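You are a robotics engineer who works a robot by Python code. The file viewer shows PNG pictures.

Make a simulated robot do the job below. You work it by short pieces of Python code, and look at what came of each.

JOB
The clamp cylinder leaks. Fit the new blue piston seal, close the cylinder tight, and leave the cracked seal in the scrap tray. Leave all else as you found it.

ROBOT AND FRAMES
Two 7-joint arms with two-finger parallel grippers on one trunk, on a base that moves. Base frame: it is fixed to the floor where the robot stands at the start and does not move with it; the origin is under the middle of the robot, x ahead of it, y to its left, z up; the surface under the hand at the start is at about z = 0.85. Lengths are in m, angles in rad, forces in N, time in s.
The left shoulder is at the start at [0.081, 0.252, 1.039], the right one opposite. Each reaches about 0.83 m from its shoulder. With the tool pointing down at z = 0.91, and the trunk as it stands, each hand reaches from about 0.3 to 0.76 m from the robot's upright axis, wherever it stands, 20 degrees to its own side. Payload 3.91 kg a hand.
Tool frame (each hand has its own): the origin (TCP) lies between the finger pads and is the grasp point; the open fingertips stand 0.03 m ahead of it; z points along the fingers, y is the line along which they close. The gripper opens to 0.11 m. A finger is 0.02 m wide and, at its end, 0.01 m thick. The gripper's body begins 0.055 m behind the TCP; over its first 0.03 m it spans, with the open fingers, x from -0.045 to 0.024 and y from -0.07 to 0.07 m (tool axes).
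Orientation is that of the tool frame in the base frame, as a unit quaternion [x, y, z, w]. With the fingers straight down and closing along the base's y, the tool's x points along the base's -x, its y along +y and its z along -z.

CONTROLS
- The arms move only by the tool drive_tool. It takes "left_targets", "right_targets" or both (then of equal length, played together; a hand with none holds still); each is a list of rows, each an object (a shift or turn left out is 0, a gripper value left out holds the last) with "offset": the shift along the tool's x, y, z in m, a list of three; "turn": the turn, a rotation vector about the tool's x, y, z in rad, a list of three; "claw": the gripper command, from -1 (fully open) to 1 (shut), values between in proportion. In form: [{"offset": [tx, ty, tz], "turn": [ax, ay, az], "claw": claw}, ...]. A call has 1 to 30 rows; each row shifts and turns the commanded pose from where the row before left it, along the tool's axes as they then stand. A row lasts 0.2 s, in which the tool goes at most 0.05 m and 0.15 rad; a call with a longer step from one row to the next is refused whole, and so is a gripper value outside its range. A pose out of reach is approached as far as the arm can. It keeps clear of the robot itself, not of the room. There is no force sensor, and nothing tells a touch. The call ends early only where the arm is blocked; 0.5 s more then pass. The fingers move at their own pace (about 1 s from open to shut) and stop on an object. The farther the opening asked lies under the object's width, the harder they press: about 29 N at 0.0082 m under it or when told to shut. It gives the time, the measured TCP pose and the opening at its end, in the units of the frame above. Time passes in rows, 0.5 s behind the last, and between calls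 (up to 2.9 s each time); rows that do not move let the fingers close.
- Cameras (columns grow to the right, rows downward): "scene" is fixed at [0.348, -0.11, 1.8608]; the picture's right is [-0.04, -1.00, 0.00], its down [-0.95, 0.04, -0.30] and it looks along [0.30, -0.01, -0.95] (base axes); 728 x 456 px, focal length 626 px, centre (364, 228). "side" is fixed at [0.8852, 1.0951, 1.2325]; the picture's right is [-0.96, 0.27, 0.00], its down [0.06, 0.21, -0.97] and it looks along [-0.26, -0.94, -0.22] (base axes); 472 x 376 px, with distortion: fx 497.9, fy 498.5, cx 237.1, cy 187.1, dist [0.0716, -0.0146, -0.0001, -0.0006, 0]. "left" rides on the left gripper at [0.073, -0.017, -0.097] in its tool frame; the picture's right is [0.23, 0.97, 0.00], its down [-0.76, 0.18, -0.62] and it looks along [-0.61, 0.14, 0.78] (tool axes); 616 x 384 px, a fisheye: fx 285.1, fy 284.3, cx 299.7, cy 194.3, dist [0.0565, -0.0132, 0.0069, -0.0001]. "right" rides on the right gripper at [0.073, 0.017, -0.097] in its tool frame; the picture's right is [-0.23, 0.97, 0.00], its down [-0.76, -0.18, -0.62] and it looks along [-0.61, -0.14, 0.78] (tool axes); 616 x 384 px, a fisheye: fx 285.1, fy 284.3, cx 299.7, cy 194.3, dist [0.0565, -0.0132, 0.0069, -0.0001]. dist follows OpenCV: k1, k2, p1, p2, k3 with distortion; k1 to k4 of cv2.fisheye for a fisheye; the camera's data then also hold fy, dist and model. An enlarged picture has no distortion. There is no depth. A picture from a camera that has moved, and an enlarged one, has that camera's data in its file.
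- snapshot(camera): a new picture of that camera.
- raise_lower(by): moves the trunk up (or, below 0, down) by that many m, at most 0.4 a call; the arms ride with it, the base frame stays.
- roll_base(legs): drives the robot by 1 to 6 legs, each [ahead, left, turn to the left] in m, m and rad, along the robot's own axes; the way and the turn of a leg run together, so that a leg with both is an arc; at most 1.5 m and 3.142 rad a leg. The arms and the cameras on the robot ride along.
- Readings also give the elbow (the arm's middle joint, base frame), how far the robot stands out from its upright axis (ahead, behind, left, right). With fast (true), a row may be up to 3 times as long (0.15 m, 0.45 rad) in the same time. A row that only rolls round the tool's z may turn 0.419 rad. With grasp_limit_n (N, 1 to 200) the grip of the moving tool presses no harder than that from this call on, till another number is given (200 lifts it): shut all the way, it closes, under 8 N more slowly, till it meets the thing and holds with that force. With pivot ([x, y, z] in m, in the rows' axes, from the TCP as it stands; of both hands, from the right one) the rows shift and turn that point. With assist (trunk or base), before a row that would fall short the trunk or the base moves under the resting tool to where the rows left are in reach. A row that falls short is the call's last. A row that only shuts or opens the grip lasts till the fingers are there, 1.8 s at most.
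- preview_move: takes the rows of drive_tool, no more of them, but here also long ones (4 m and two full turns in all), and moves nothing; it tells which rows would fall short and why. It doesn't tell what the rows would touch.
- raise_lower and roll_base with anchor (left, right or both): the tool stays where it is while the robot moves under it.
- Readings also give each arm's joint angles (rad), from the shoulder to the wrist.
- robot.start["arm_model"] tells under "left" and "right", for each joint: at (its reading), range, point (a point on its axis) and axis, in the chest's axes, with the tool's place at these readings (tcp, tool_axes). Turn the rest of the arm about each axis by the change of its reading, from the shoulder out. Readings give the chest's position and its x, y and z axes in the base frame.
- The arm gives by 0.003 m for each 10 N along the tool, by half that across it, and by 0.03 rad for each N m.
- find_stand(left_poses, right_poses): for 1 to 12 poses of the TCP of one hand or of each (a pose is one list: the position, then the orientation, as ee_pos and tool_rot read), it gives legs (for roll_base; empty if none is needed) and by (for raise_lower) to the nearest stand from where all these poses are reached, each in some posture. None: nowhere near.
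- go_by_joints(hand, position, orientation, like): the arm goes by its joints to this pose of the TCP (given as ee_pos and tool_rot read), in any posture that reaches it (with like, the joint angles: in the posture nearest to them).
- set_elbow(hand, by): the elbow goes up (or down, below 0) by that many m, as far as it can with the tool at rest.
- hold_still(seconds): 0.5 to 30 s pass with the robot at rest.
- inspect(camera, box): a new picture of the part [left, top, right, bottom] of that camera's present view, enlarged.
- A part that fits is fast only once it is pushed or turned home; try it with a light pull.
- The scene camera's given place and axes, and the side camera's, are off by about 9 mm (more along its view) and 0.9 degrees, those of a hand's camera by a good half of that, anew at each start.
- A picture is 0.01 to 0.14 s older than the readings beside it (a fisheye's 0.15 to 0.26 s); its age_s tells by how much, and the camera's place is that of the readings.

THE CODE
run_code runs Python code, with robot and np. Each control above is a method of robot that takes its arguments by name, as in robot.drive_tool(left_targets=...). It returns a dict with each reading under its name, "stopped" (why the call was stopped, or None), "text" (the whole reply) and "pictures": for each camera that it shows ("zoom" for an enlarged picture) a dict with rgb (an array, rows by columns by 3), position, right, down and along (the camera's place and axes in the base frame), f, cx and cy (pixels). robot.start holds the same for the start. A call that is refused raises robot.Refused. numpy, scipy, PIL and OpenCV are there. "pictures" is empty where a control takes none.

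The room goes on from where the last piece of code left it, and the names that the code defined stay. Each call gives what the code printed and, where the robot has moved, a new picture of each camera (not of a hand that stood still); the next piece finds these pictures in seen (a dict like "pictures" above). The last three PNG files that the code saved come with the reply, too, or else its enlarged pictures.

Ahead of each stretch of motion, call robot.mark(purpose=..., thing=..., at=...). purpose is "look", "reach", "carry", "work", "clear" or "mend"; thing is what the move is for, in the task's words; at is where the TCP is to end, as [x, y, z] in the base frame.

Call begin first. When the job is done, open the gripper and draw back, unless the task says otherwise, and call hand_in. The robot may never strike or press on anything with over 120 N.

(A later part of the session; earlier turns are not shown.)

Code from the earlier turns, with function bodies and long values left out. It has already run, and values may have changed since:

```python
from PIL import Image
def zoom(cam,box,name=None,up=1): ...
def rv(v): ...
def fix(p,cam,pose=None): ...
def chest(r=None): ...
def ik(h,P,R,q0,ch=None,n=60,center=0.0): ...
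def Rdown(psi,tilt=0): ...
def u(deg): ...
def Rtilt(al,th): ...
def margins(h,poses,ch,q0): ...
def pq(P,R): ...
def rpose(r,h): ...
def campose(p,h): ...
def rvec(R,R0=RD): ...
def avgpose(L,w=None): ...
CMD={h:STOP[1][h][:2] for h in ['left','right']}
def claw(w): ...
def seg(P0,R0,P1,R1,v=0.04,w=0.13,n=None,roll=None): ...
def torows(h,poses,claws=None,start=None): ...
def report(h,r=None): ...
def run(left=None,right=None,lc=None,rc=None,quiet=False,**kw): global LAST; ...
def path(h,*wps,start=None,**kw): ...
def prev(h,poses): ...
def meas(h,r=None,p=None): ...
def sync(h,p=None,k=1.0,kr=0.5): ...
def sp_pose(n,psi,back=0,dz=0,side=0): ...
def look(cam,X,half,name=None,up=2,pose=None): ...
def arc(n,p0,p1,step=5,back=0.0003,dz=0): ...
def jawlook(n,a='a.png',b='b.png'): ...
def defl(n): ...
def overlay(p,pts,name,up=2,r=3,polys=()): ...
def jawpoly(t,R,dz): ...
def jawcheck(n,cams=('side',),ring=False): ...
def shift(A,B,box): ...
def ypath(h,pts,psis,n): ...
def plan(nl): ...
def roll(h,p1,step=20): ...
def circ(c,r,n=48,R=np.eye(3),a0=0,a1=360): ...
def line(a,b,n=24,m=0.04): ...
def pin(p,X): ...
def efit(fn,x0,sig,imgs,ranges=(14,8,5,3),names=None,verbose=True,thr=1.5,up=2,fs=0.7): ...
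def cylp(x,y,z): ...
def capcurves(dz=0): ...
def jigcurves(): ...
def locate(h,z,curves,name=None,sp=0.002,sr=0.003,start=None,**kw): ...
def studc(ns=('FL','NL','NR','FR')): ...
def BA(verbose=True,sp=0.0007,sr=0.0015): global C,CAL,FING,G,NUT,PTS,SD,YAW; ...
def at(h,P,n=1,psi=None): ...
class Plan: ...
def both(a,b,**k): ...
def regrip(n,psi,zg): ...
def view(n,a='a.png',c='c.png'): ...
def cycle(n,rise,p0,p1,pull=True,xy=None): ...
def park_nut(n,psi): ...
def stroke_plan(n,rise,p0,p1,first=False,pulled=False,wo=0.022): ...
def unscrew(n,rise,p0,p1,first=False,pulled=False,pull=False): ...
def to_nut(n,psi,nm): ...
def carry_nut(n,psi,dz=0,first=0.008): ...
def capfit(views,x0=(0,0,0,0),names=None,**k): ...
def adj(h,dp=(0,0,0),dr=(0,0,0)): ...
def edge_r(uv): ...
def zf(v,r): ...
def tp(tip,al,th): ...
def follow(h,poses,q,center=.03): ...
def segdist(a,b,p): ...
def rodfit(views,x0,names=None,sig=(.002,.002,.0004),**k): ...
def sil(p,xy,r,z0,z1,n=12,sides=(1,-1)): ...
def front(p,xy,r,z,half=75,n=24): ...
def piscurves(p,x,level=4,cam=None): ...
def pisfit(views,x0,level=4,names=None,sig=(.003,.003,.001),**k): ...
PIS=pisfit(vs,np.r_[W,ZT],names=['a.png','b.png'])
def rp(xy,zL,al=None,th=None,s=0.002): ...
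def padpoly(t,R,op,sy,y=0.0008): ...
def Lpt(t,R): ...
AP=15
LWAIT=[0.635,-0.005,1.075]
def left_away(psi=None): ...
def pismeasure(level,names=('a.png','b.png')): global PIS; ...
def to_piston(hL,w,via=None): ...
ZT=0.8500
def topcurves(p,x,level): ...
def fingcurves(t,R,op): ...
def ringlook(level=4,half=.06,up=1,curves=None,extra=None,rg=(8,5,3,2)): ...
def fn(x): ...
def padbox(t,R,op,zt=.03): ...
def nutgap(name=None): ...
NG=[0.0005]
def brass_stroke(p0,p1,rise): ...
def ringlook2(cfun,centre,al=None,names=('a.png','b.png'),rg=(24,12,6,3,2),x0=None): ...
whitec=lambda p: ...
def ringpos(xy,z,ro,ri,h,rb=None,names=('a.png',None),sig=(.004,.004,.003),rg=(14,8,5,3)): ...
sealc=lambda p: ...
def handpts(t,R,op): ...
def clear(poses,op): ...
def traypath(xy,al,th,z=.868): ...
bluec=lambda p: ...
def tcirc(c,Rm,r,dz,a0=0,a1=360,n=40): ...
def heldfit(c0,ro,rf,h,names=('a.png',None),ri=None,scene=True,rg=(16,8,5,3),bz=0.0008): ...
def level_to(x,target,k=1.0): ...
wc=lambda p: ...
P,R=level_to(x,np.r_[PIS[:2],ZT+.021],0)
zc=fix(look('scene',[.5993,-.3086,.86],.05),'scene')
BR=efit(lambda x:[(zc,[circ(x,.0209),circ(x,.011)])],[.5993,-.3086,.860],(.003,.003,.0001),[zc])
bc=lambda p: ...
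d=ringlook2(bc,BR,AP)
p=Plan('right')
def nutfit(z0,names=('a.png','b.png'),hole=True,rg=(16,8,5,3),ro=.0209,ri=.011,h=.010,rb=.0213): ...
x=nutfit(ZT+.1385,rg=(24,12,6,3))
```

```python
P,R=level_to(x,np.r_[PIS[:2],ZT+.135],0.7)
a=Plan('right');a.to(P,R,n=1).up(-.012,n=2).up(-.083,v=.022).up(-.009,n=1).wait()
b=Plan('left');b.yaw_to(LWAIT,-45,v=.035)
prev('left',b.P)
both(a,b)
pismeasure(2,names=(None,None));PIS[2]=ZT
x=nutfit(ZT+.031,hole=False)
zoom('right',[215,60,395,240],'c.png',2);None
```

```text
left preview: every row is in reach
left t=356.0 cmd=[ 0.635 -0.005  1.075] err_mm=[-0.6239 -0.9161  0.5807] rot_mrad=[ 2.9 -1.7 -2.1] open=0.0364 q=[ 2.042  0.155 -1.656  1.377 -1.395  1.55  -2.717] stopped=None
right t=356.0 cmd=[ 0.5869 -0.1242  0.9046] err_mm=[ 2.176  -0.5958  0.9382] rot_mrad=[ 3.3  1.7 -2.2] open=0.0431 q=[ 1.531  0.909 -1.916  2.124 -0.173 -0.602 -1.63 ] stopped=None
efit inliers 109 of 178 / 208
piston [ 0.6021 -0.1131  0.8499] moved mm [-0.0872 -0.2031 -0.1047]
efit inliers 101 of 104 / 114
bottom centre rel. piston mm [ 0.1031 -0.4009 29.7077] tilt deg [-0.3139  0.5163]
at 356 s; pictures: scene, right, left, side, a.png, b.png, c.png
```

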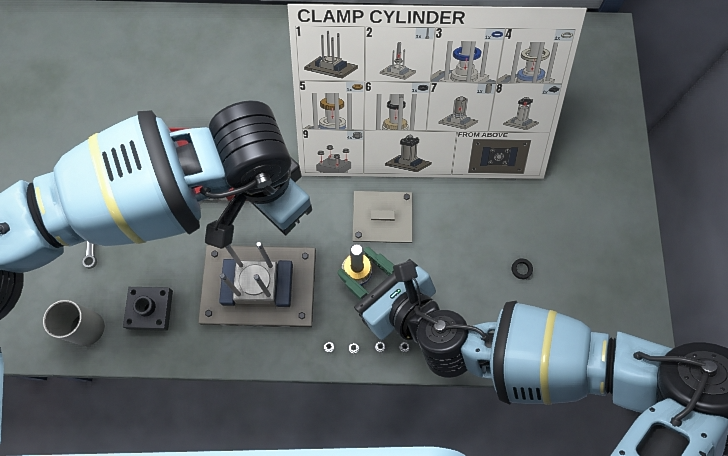

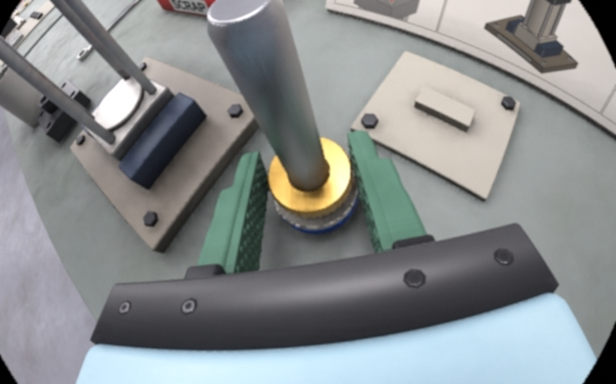

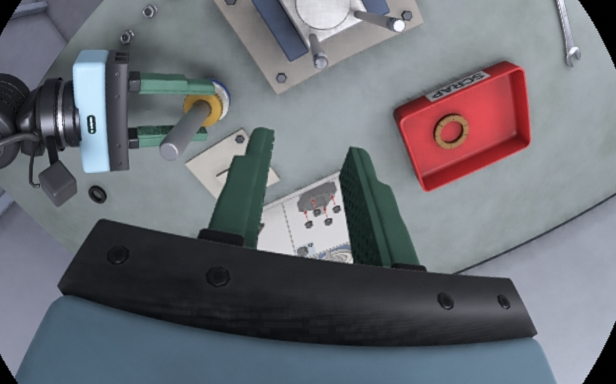

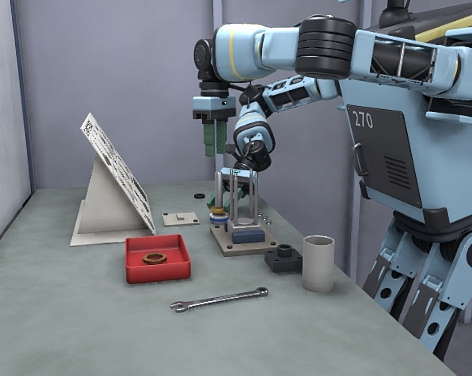

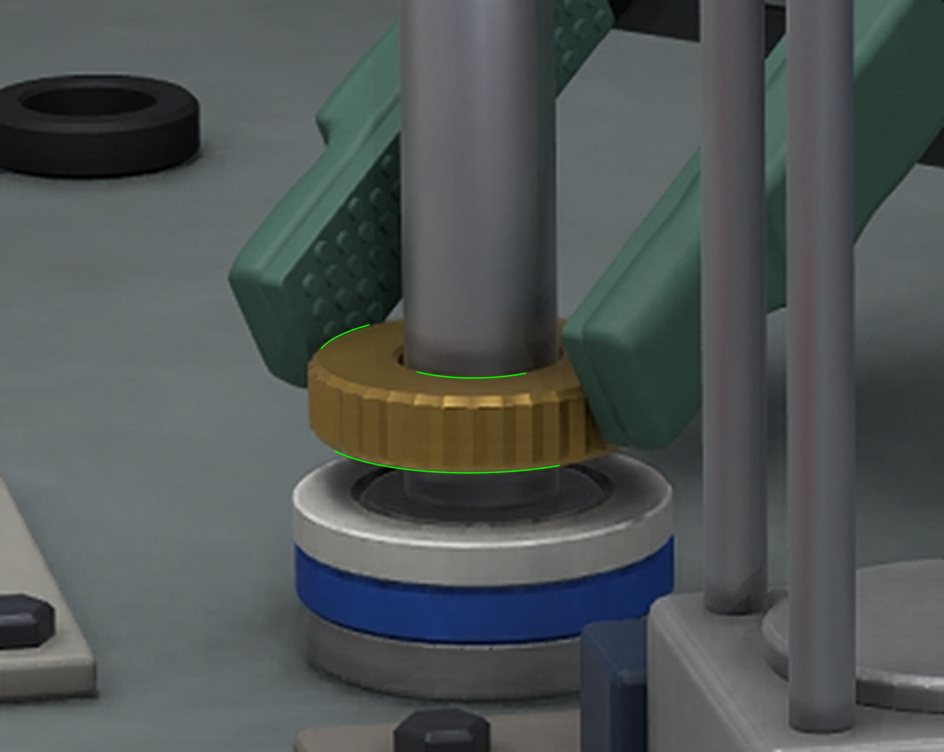

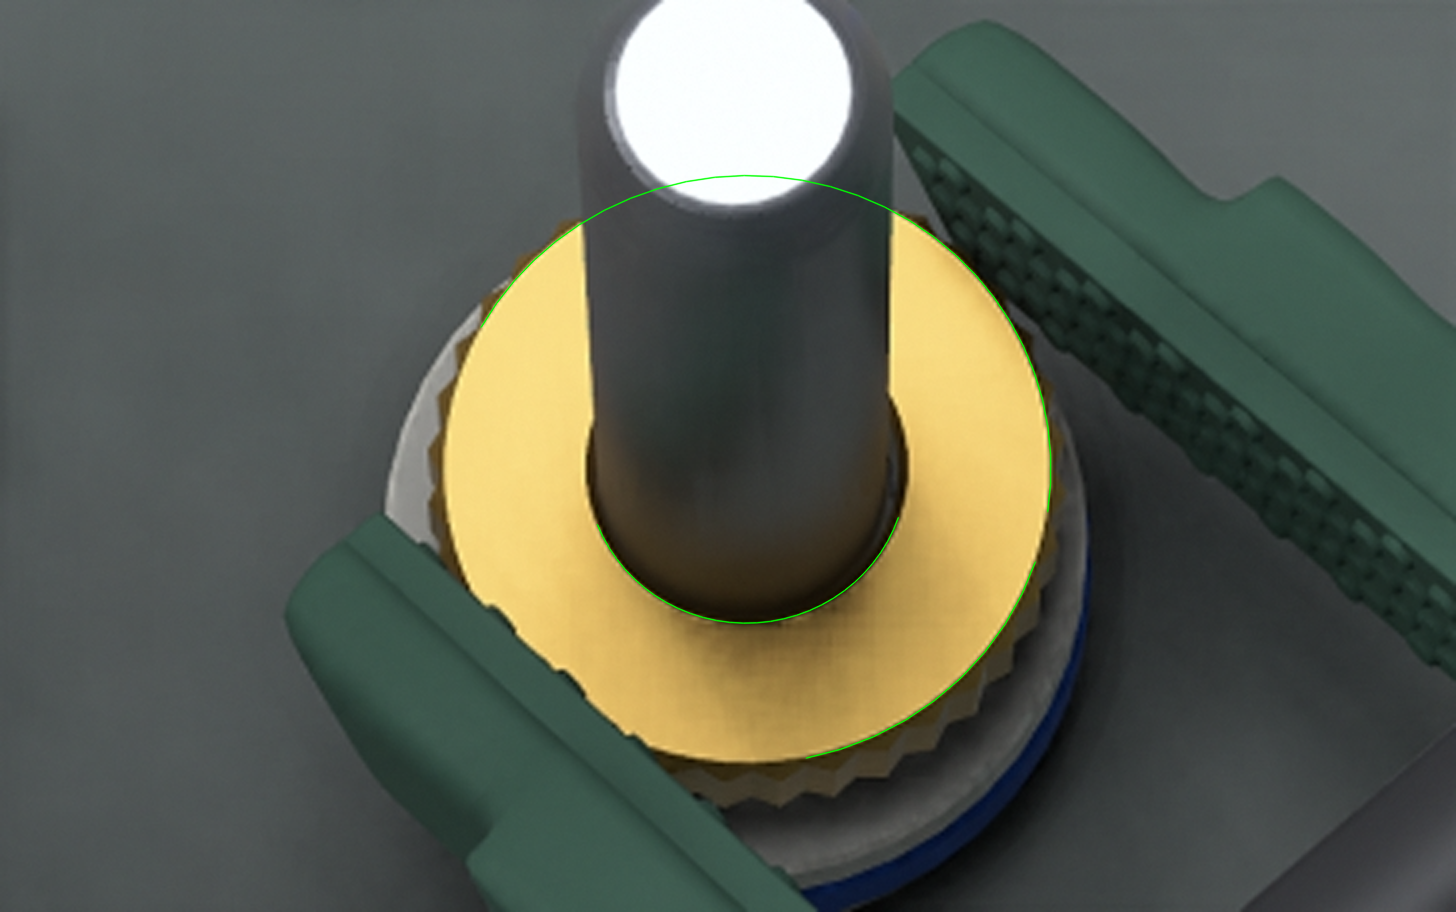

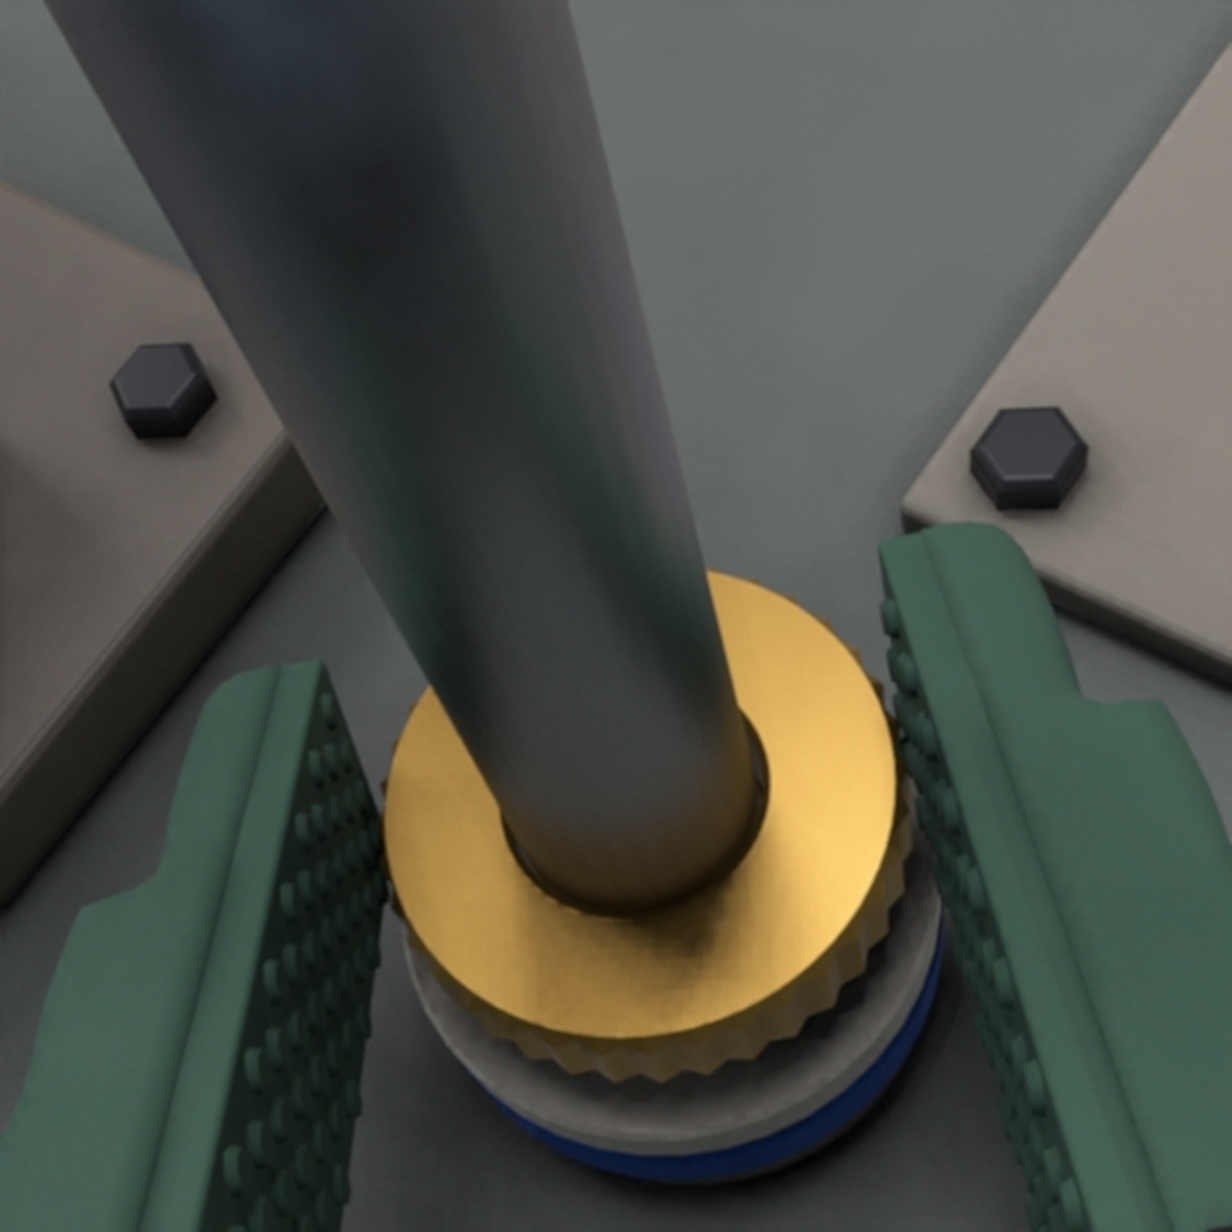

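```python
robot.mark(purpose='reach',thing='piston rod',at=[float(PIS[0]),float(PIS[1]),1.002])
a=Plan('left');a.yaw_to([PIS[0]+.004,PIS[1]+.012,1.05],-62).yaw_to([PIS[0],PIS[1],1.012],-65).wait()
b=Plan('right');b.to(CMD['right'][0]+[0,.0003,-.003],n=2)
prev('left',a.P)
both(a,b)
NG[0]=.0055;x=nutgap('a.png');gap=x[2]-x[1]
def rodlook(name='b.png',ztop=None):
    zl=zoom('left',[215,60,395,240])
    p=fix(zl,'left');x=rodfit([p],PIS+[0,0,.134] if ztop is None else ztop,names=[name],ranges=(30,14,6,3))
    tl,Rl=campose(zl,'left');off=(x-(tl+Rl[:,2]*((x-tl)@Rl[:,2])))
    print('rod top by left cam',x,'in tool mm',Rl.T@(x-tl)*1e3,'world offset rod-axis',off*1e3);return off
off=rodlook()
look('side',np.r_[PIS[:2],0.99],.06,'c.png');None
```

```text
left preview: every row is in reach
left t=357.6 cmd=[ 0.6021 -0.1131  1.012 ] err_mm=[-0.1761 -0.6053  1.3893] rot_mrad=[ 2.6  2.3 -2.8] open=0.0364 q=[ 1.925 -0.141 -1.686  1.173 -1.471  1.484 -2.971] stopped=None
right t=357.6 cmd=[ 0.5869 -0.1239  0.9016] err_mm=[0.9173 0.368  1.7704] rot_mrad=[ 2.  -1.6  0.8] open=0.0431 q=[ 1.522  0.906 -1.915  2.121 -0.185 -0.606 -1.628] stopped=None
dx -0.54 piston dz -0.33 nut dz 5.40 gap 5.73
efit inliers 34 of 44 / 48
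rod top by left cam [ 0.6031 -0.1137  0.984 ] in tool mm [-0.1677  1.1776 30.6466] world offset rod-axis [ 1.1398  0.3403 -0.0039]
at 358 s; pictures: scene, left, side, a.png, b.png, c.png
```

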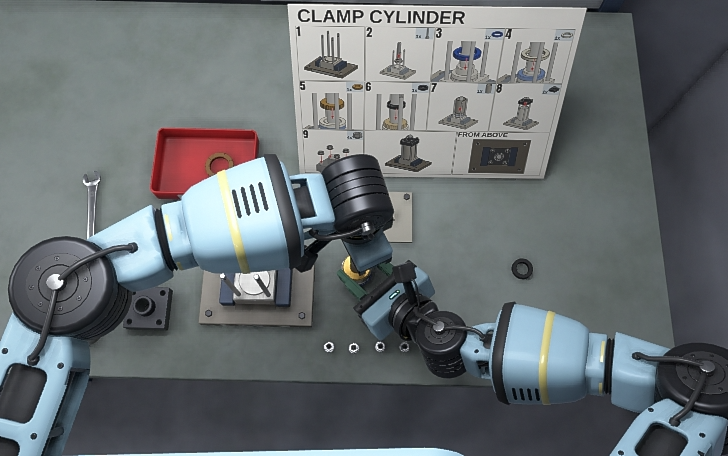

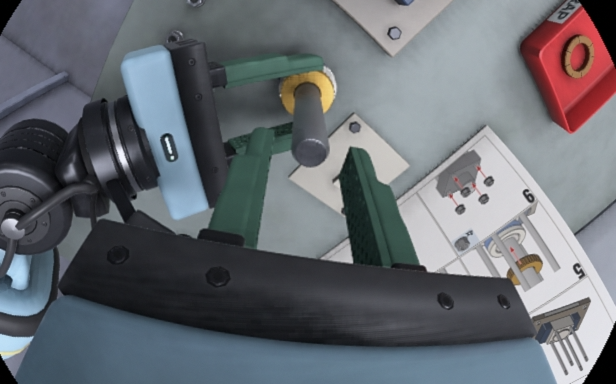

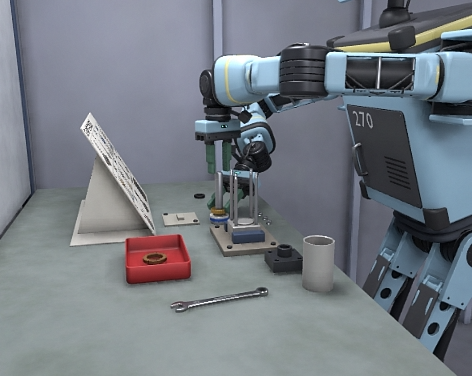

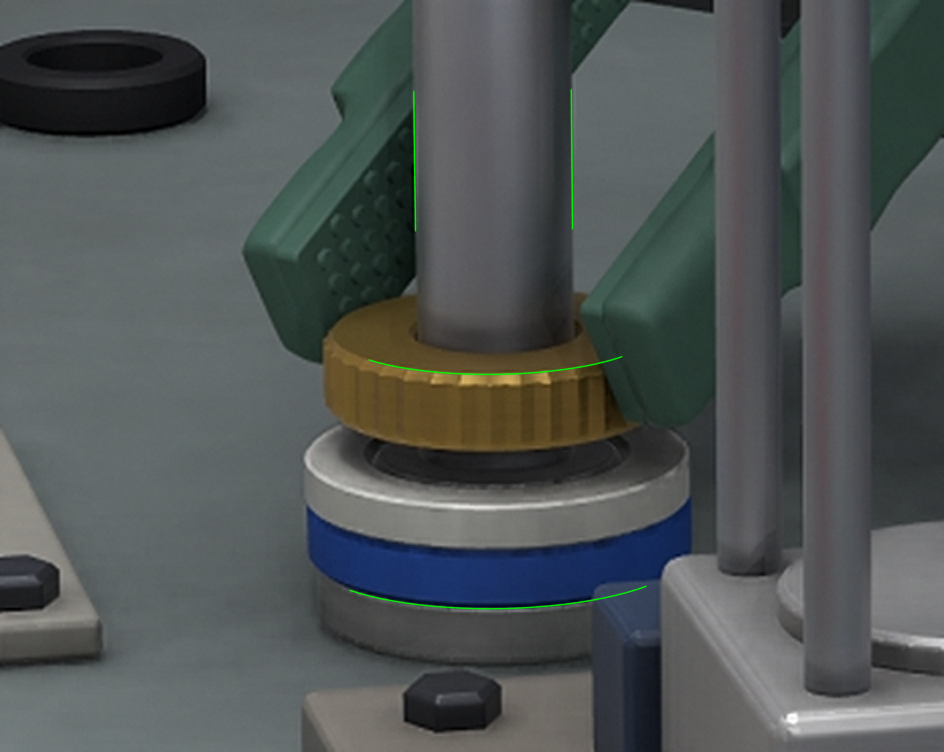

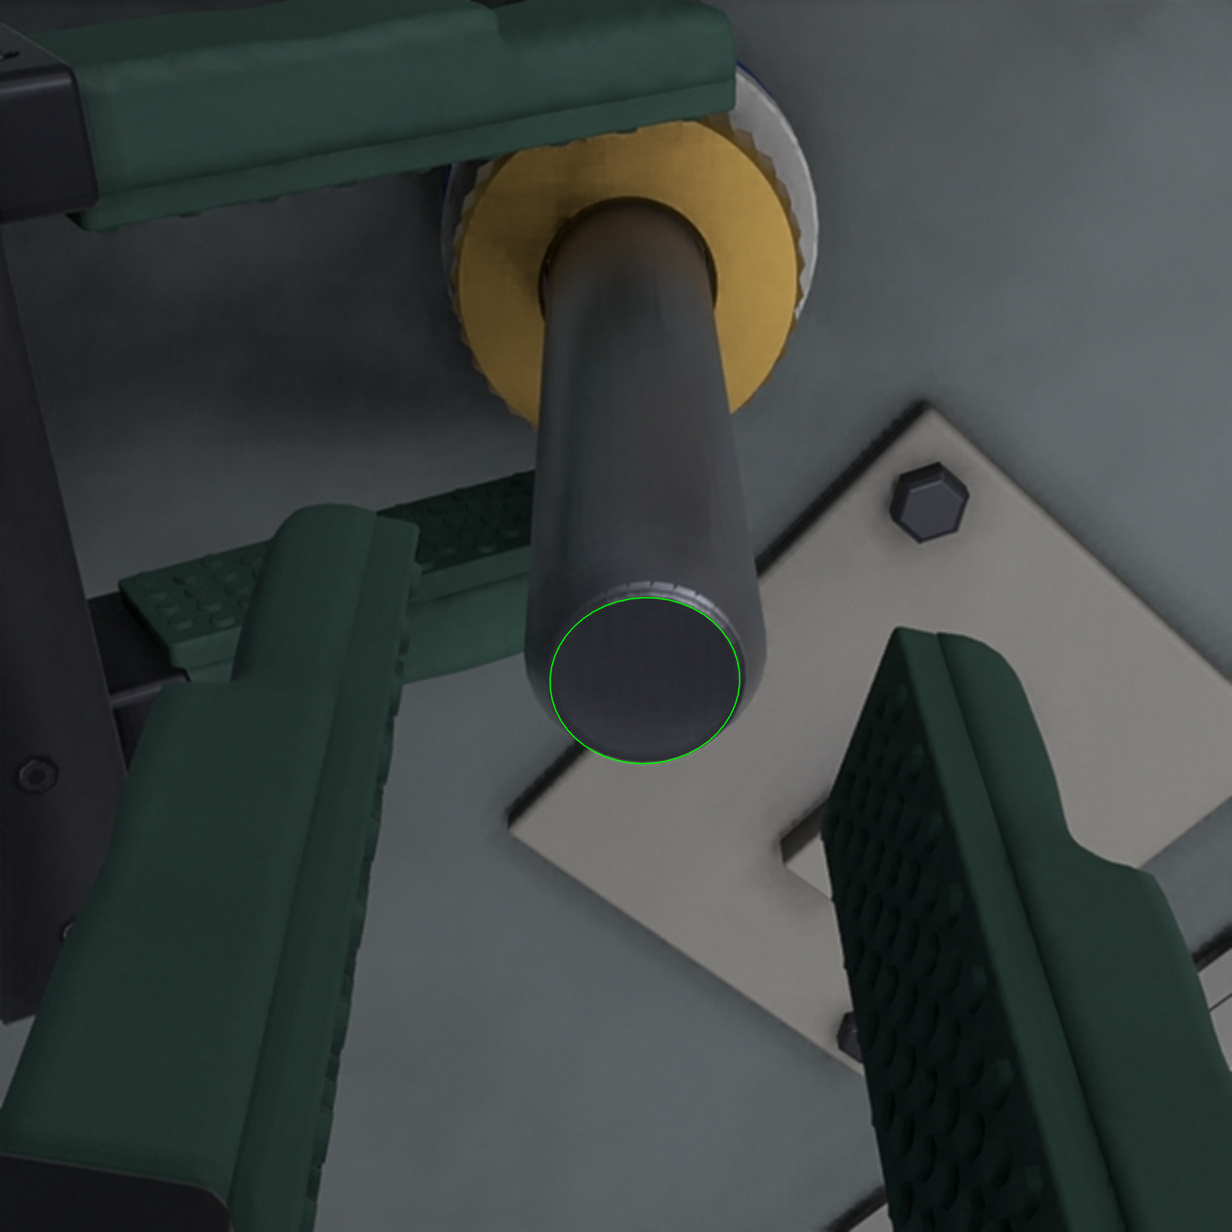

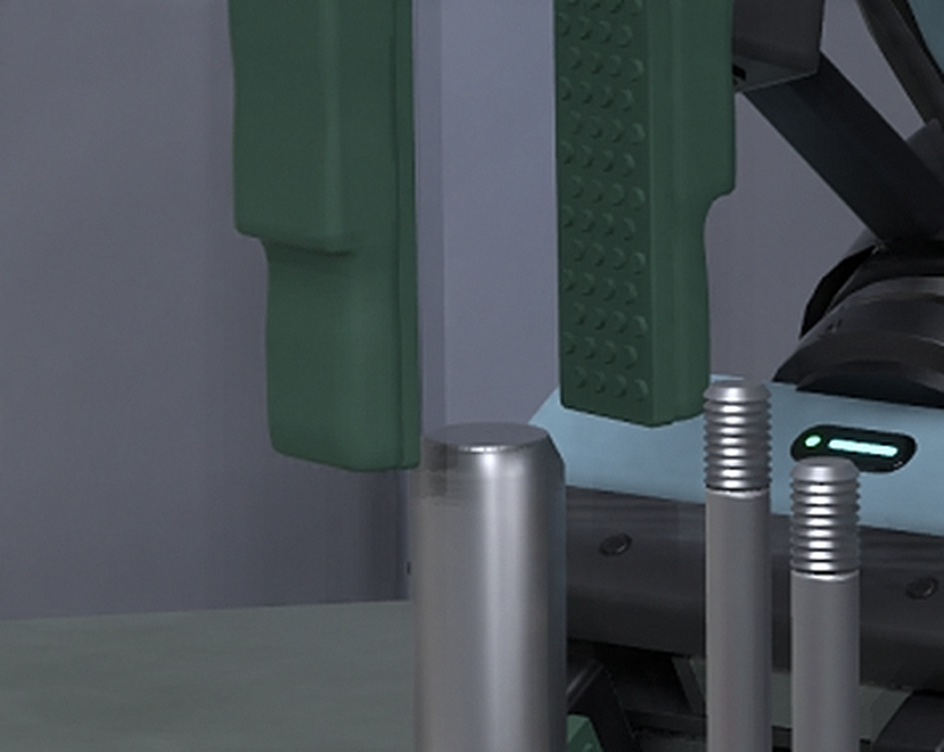

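```python
adj('left',(-.4,0,2.2))
p=Plan('left');p.to([PIS[0],PIS[1],1.002],n=1).grip(1);p.go()
robot.mark(purpose='work',thing='brass piston nut',at=[float(PIS[0]),float(PIS[1]),1.002])
a=Plan('left');a.roll(250,step=23.5).wait()
b=Plan('right');b.up(-.0012,n=len(a.P)-1)
both(a,b);BRASS=315
NG[0]-=.0012;x=nutgap('a.png');g=x[2]-x[1];print(BRASS,'inc',(g-gap)*1e3);gap=g
```

```text
left t=358.3 cmd=[ 0.6021 -0.1131  1.002 ] err_mm=[ 0.273  -0.3515 -0.1988] rot_mrad=[ 2.5  2.3 -1.2] open=0.0194 q=[ 1.906 -0.143 -1.698  1.169 -1.484  1.468 -2.971] stopped=None
left t=361.7 cmd=[ 0.6021 -0.1131  1.002 ] err_mm=[ 1.0354  0.0888 -0.3096] rot_mrad=[-0.5  2.6  6.2] open=0.0194 q=[ 2.096 -0.188 -1.967  1.175 -1.183  1.269  2.485] stopped=None
right t=361.7 cmd=[ 0.5869 -0.1239  0.9004] err_mm=[ 1.6876 -0.0057  1.3126] rot_mrad=[ 1.8 -3.3 -1.9] open=0.0431 q=[ 1.524  0.908 -1.913  2.122 -0.185 -0.607 -1.63 ] stopped=None
dx -0.07 piston dz -0.12 nut dz 4.27 gap 4.39
315 inc -1.3399120576910755
at 362 s; pictures: scene, left, side, a.png
```

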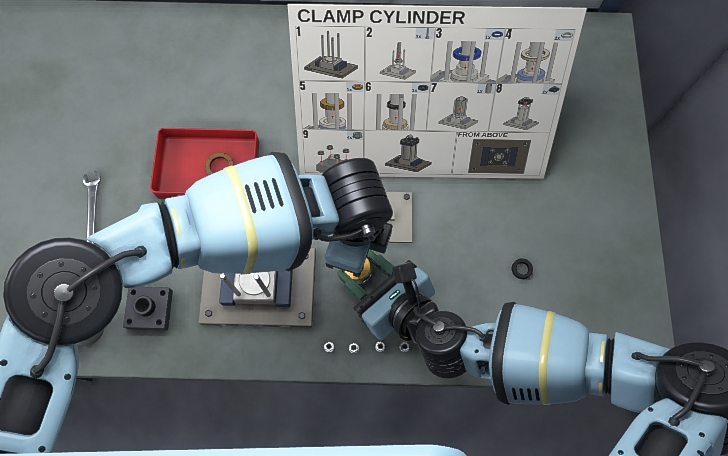

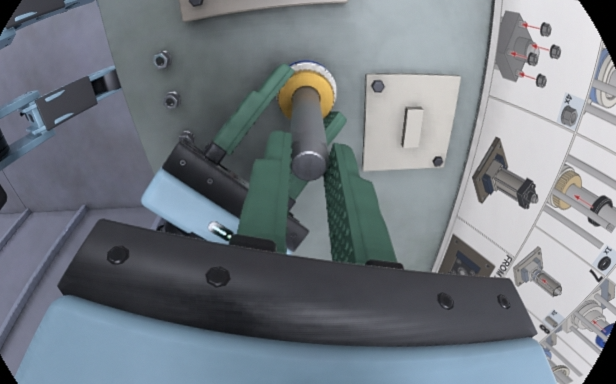

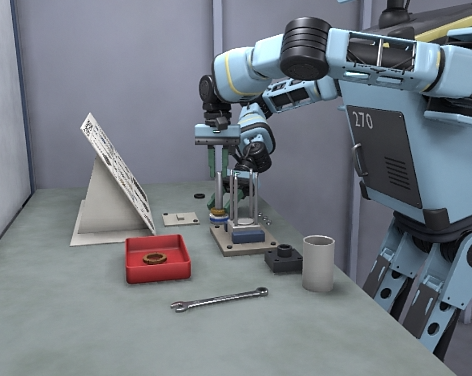

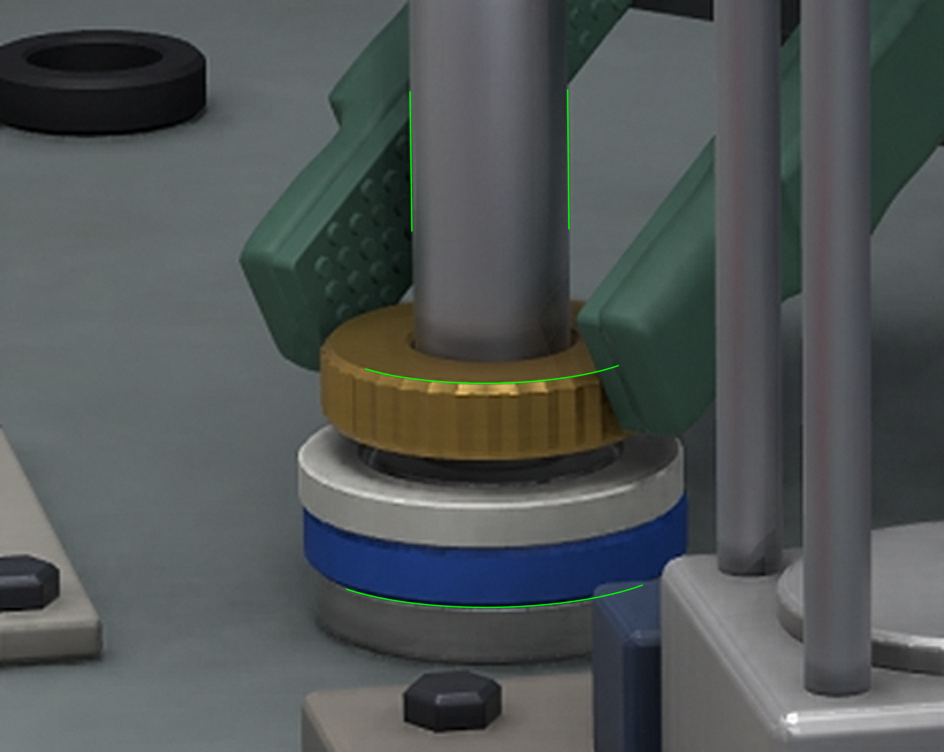

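```python
for k in range(3):
    brass_stroke(-65,250,-0.00125);BRASS+=315
    NG[0]-=.0013;x=nutgap('a.png');g=x[2]-x[1];print(BRASS,'inc mm',(g-gap)*1e3)
    d=g-gap;gap=g
    if abs(d+0.00131)>0.0004: break
report('right');report('left')
zoom('right',[215,60,395,240],'c.png',2);None
```

```text
dx -0.46 piston dz 0.03 nut dz 3.17 gap 3.14
630 inc mm -1.2526187887292608
dx -0.39 piston dz 0.11 nut dz 1.85 gap 1.74
945 inc mm -1.3939214464771883
dx -0.47 piston dz 0.64 nut dz 0.92 gap 0.27
1260 inc mm -1.4674756255207557
right t=384.8 cmd=[ 0.5869 -0.1239  0.8966] err_mm=[ 0.1472 -2.6368  2.6631] rot_mrad=[ 2.  -3.1 -2. ] open=0.0431 q=[ 1.511  0.911 -1.909  2.119 -0.199 -0.604 -1.625] stopped=None
left t=384.8 cmd=[ 0.6021 -0.1131  1.002 ] err_mm=[ 0.7558 -0.5155 -2.3674] rot_mrad=[1.  3.7 6.4] open=0.0194 q=[ 2.086 -0.19  -1.955  1.169 -1.197  1.279  2.489] stopped=None
at 385 s; pictures: scene, right, side, a.png, c.png
```

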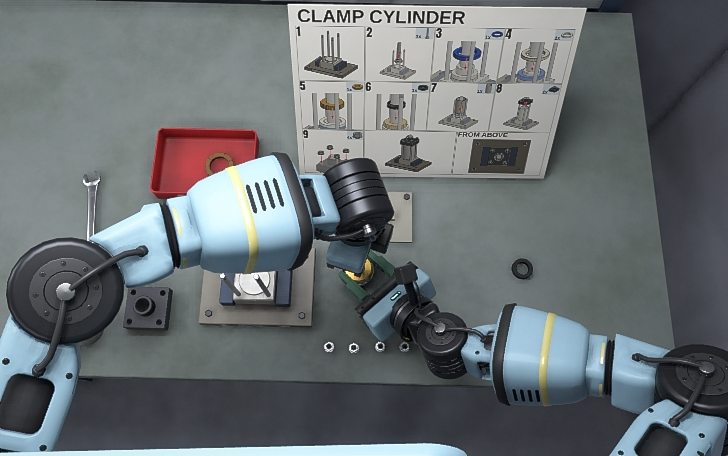

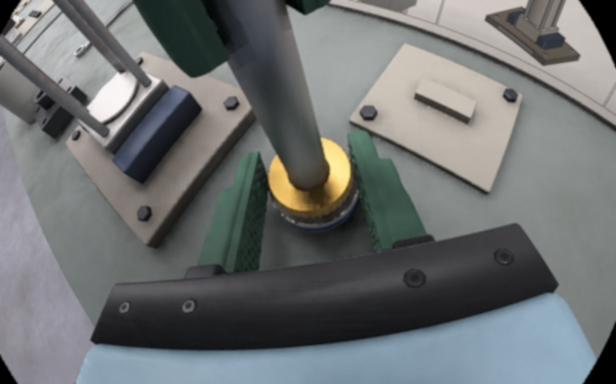

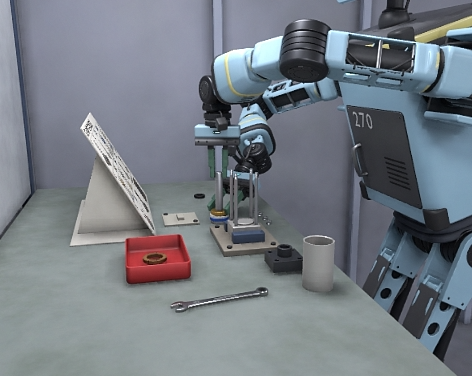

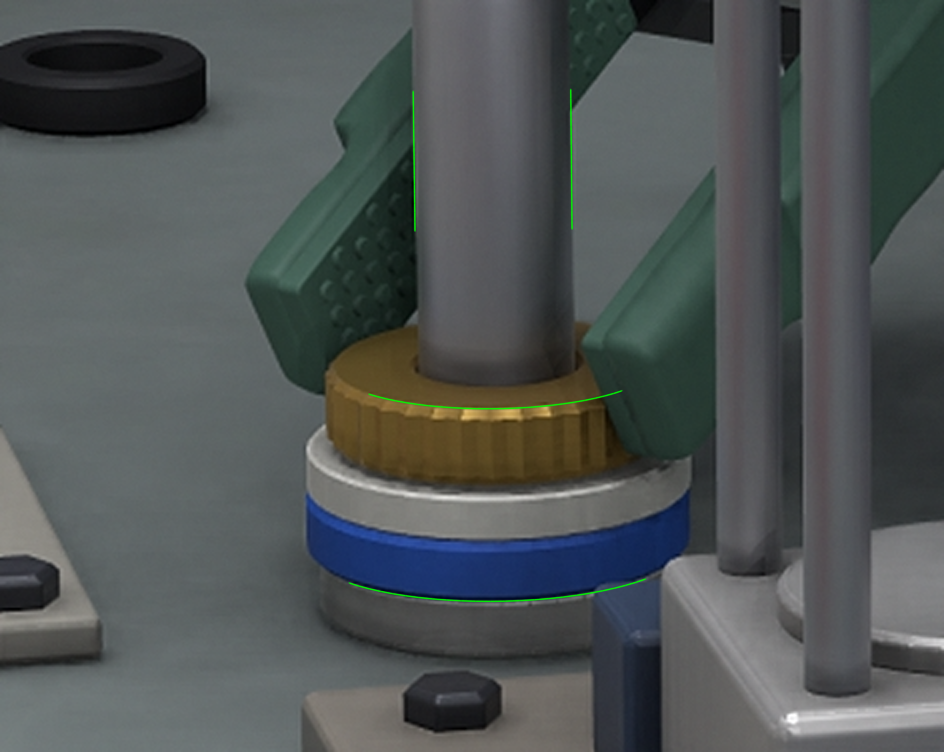

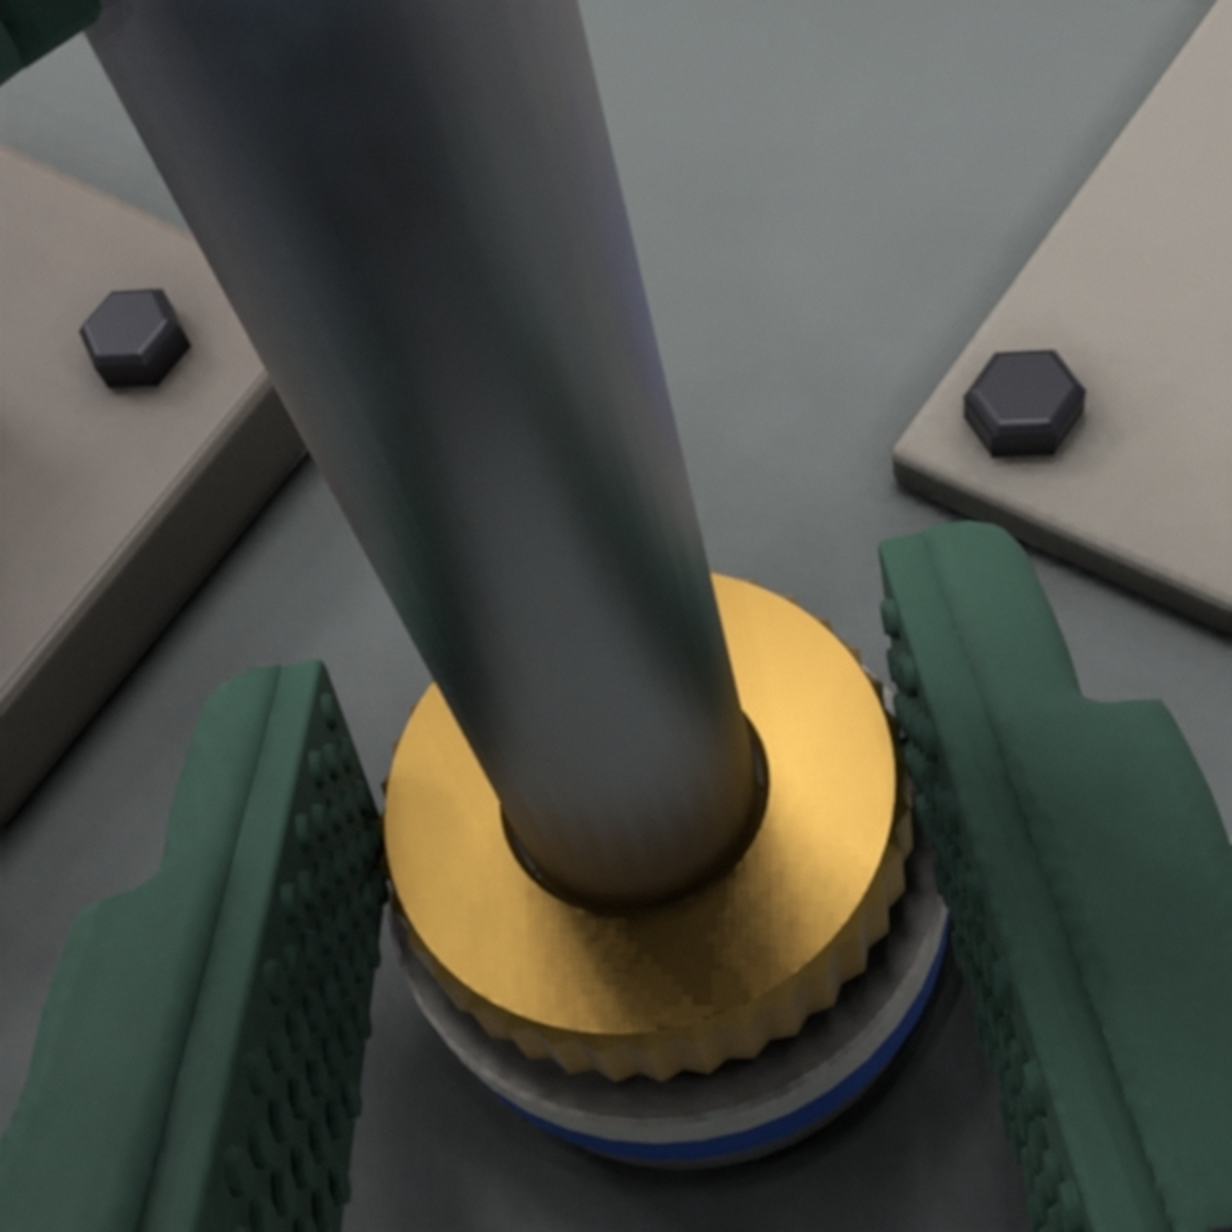

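```python
brass_stroke(10,170,-0.0009)
NG[0]-=.0006;x=nutgap('a.png');report('left');report('right')
for psi in (190,210):
    a=Plan('left');a.roll(psi,step=10).wait();a.go();report('right');x=nutgap('b.png')
zoom('right',[215,60,395,240],'c.png',2);None
```

```text
dx 1.16 piston dz 0.86 nut dz 0.61 gap -0.25
left t=390.3 cmd=[ 0.6021 -0.1131  1.002 ] err_mm=[-1.3314 -2.1659 -2.1816] rot_mrad=[-1.6  4.6 -4.2] open=0.0194 q=[ 2.021 -0.164 -1.852  1.178 -1.314  1.349  1.117] stopped=None
right t=390.3 cmd=[ 0.5869 -0.1239  0.8957] err_mm=[ 2.7007 -3.1512  1.4537] rot_mrad=[ 3.7  1.5 -7.5] open=0.0431 q=[ 1.511  0.913 -1.908  2.115 -0.197 -0.6   -1.621] stopped=None
left t=391.1 cmd=[ 0.6021 -0.1131  1.002 ] err_mm=[-1.555  -1.3171 -1.0962] rot_mrad=[-4.4  3.2 -3.3] open=0.0194 q=[ 2.035 -0.164 -1.871  1.187 -1.297  1.332  1.466] stopped=None
right t=391.1 cmd=[ 0.5869 -0.1239  0.8957] err_mm=[ 1.8297 -2.99    1.4589] rot_mrad=[ 0.4 -1.2 -0.5] open=0.0431 q=[ 1.513  0.911 -1.909  2.114 -0.197 -0.597 -1.627] stopped=None
dx 0.60 piston dz 0.55 nut dz 0.20 gap -0.35
left t=392.0 cmd=[ 0.6021 -0.1131  1.002 ] err_mm=[-0.1771 -0.1068 -1.6447] rot_mrad=[ 1.8  0.1 -4.6] open=0.0194 q=[ 2.047 -0.173 -1.892  1.176 -1.274  1.325  1.805] stopped=None
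right t=392.0 cmd=[ 0.5869 -0.1239  0.8957] err_mm=[ 0.6443 -1.7456  1.9881] rot_mrad=[ 0.1 -1.5 -0.3] open=0.0431 q=[ 1.511  0.911 -1.909  2.115 -0.201 -0.599 -1.627] stopped=None
dx -0.56 piston dz 0.19 nut dz -0.14 gap -0.34
at 392 s; pictures: scene, left, side, a.png, b.png, c.png
```

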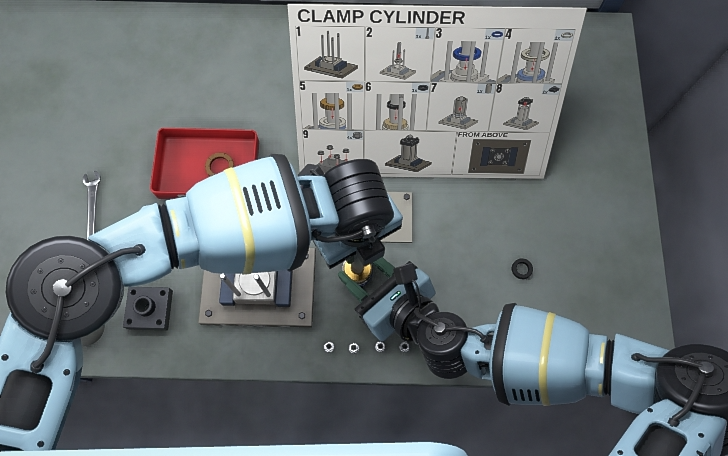

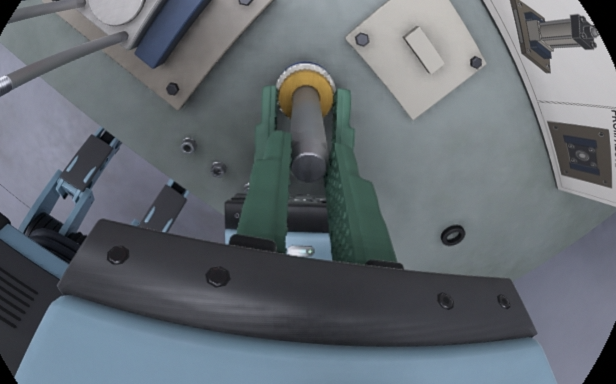

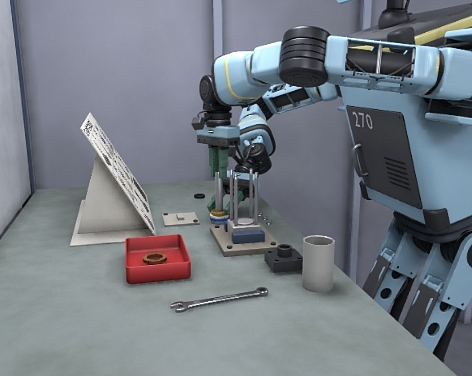

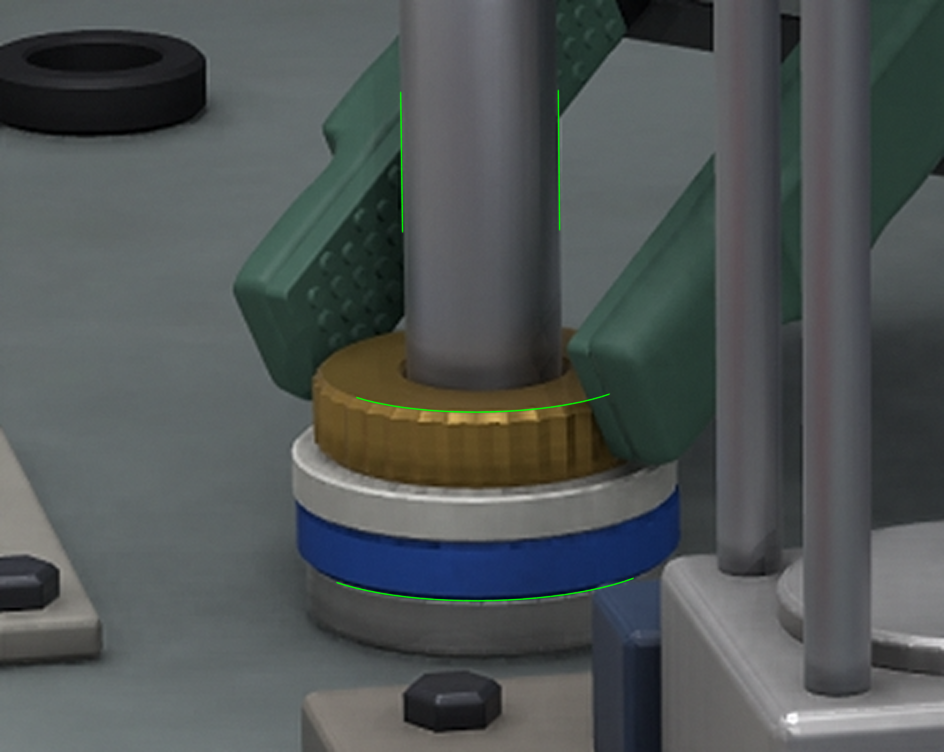

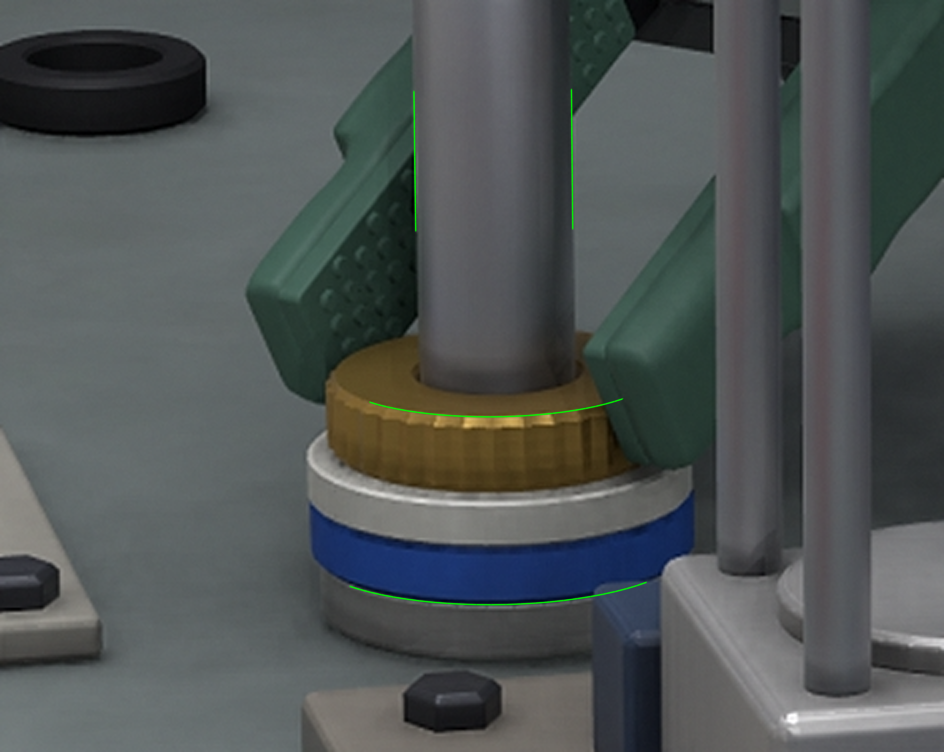

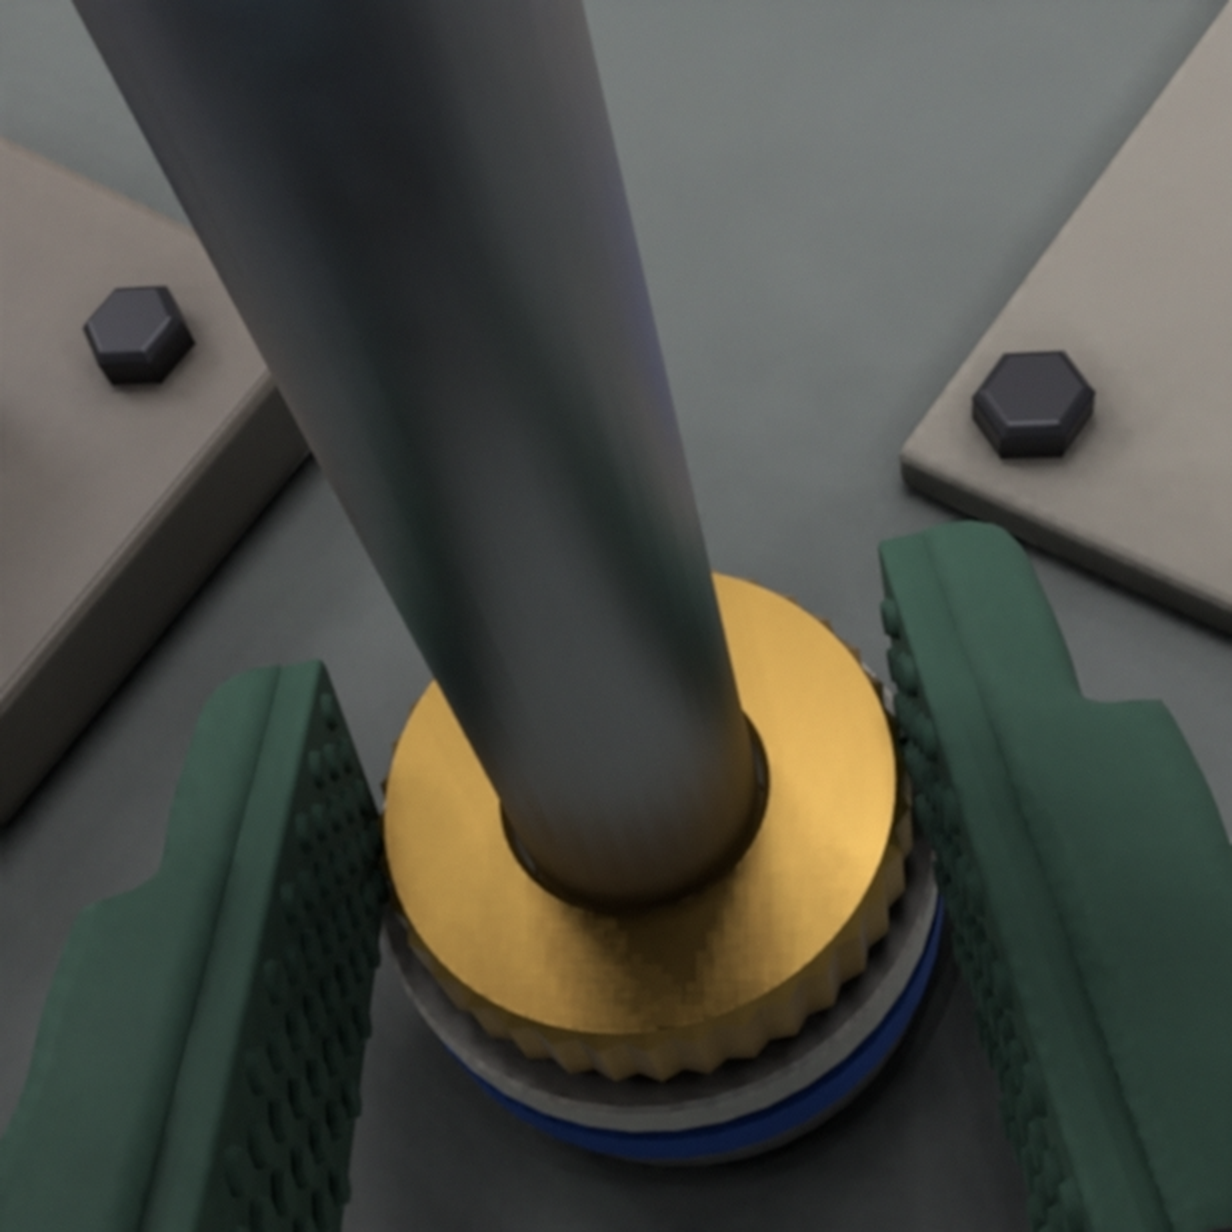

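```python
def facets():
    z=zoom('left',[285,143,335,193]);return z['rgb']
ims=[facets()]
for psi in (235,239):
    a=Plan('left');a.roll(psi,step=12.5).wait(2);a.go();report('right');x=nutgap();ims.append(facets())
Image.fromarray(np.vstack([im[:300] for im in ims])).resize((1232,1800),Image.LANCZOS).save('a.png')
```

```text
left t=392.9 cmd=[ 0.6021 -0.1131  1.002 ] err_mm=[ 1.003   1.0108 -0.7458] rot_mrad=[ 1.6  4.1 -5.6] open=0.0193 q=[ 2.065 -0.178 -1.918  1.173 -1.239  1.307  2.227] stopped=None
right t=392.9 cmd=[ 0.5869 -0.1239  0.8957] err_mm=[-0.0089 -1.9111  1.8921] rot_mrad=[2.4 0.7 4.3] open=0.0431 q=[ 1.513  0.911 -1.911  2.117 -0.197 -0.593 -1.627] stopped=None
dx -1.16 piston dz 0.38 nut dz 0.08 gap -0.30
left t=393.6 cmd=[ 0.6021 -0.1131  1.002 ] err_mm=[ 1.0888 -0.4528 -1.8286] rot_mrad=[ 6.4  2.6 -4.1] open=0.0194 q=[ 2.068 -0.183 -1.923  1.169 -1.234  1.306  2.3  ] stopped=None
right t=393.6 cmd=[ 0.5869 -0.1239  0.8957] err_mm=[ 0.1157 -2.1715  1.9296] rot_mrad=[3.1 4.7 0.3] open=0.0431 q=[ 1.513  0.913 -1.911  2.117 -0.195 -0.593 -1.625] stopped=None
dx -1.00 piston dz 0.56 nut dz 0.23 gap -0.32
at 394 s; pictures: scene, left, side, a.png
```

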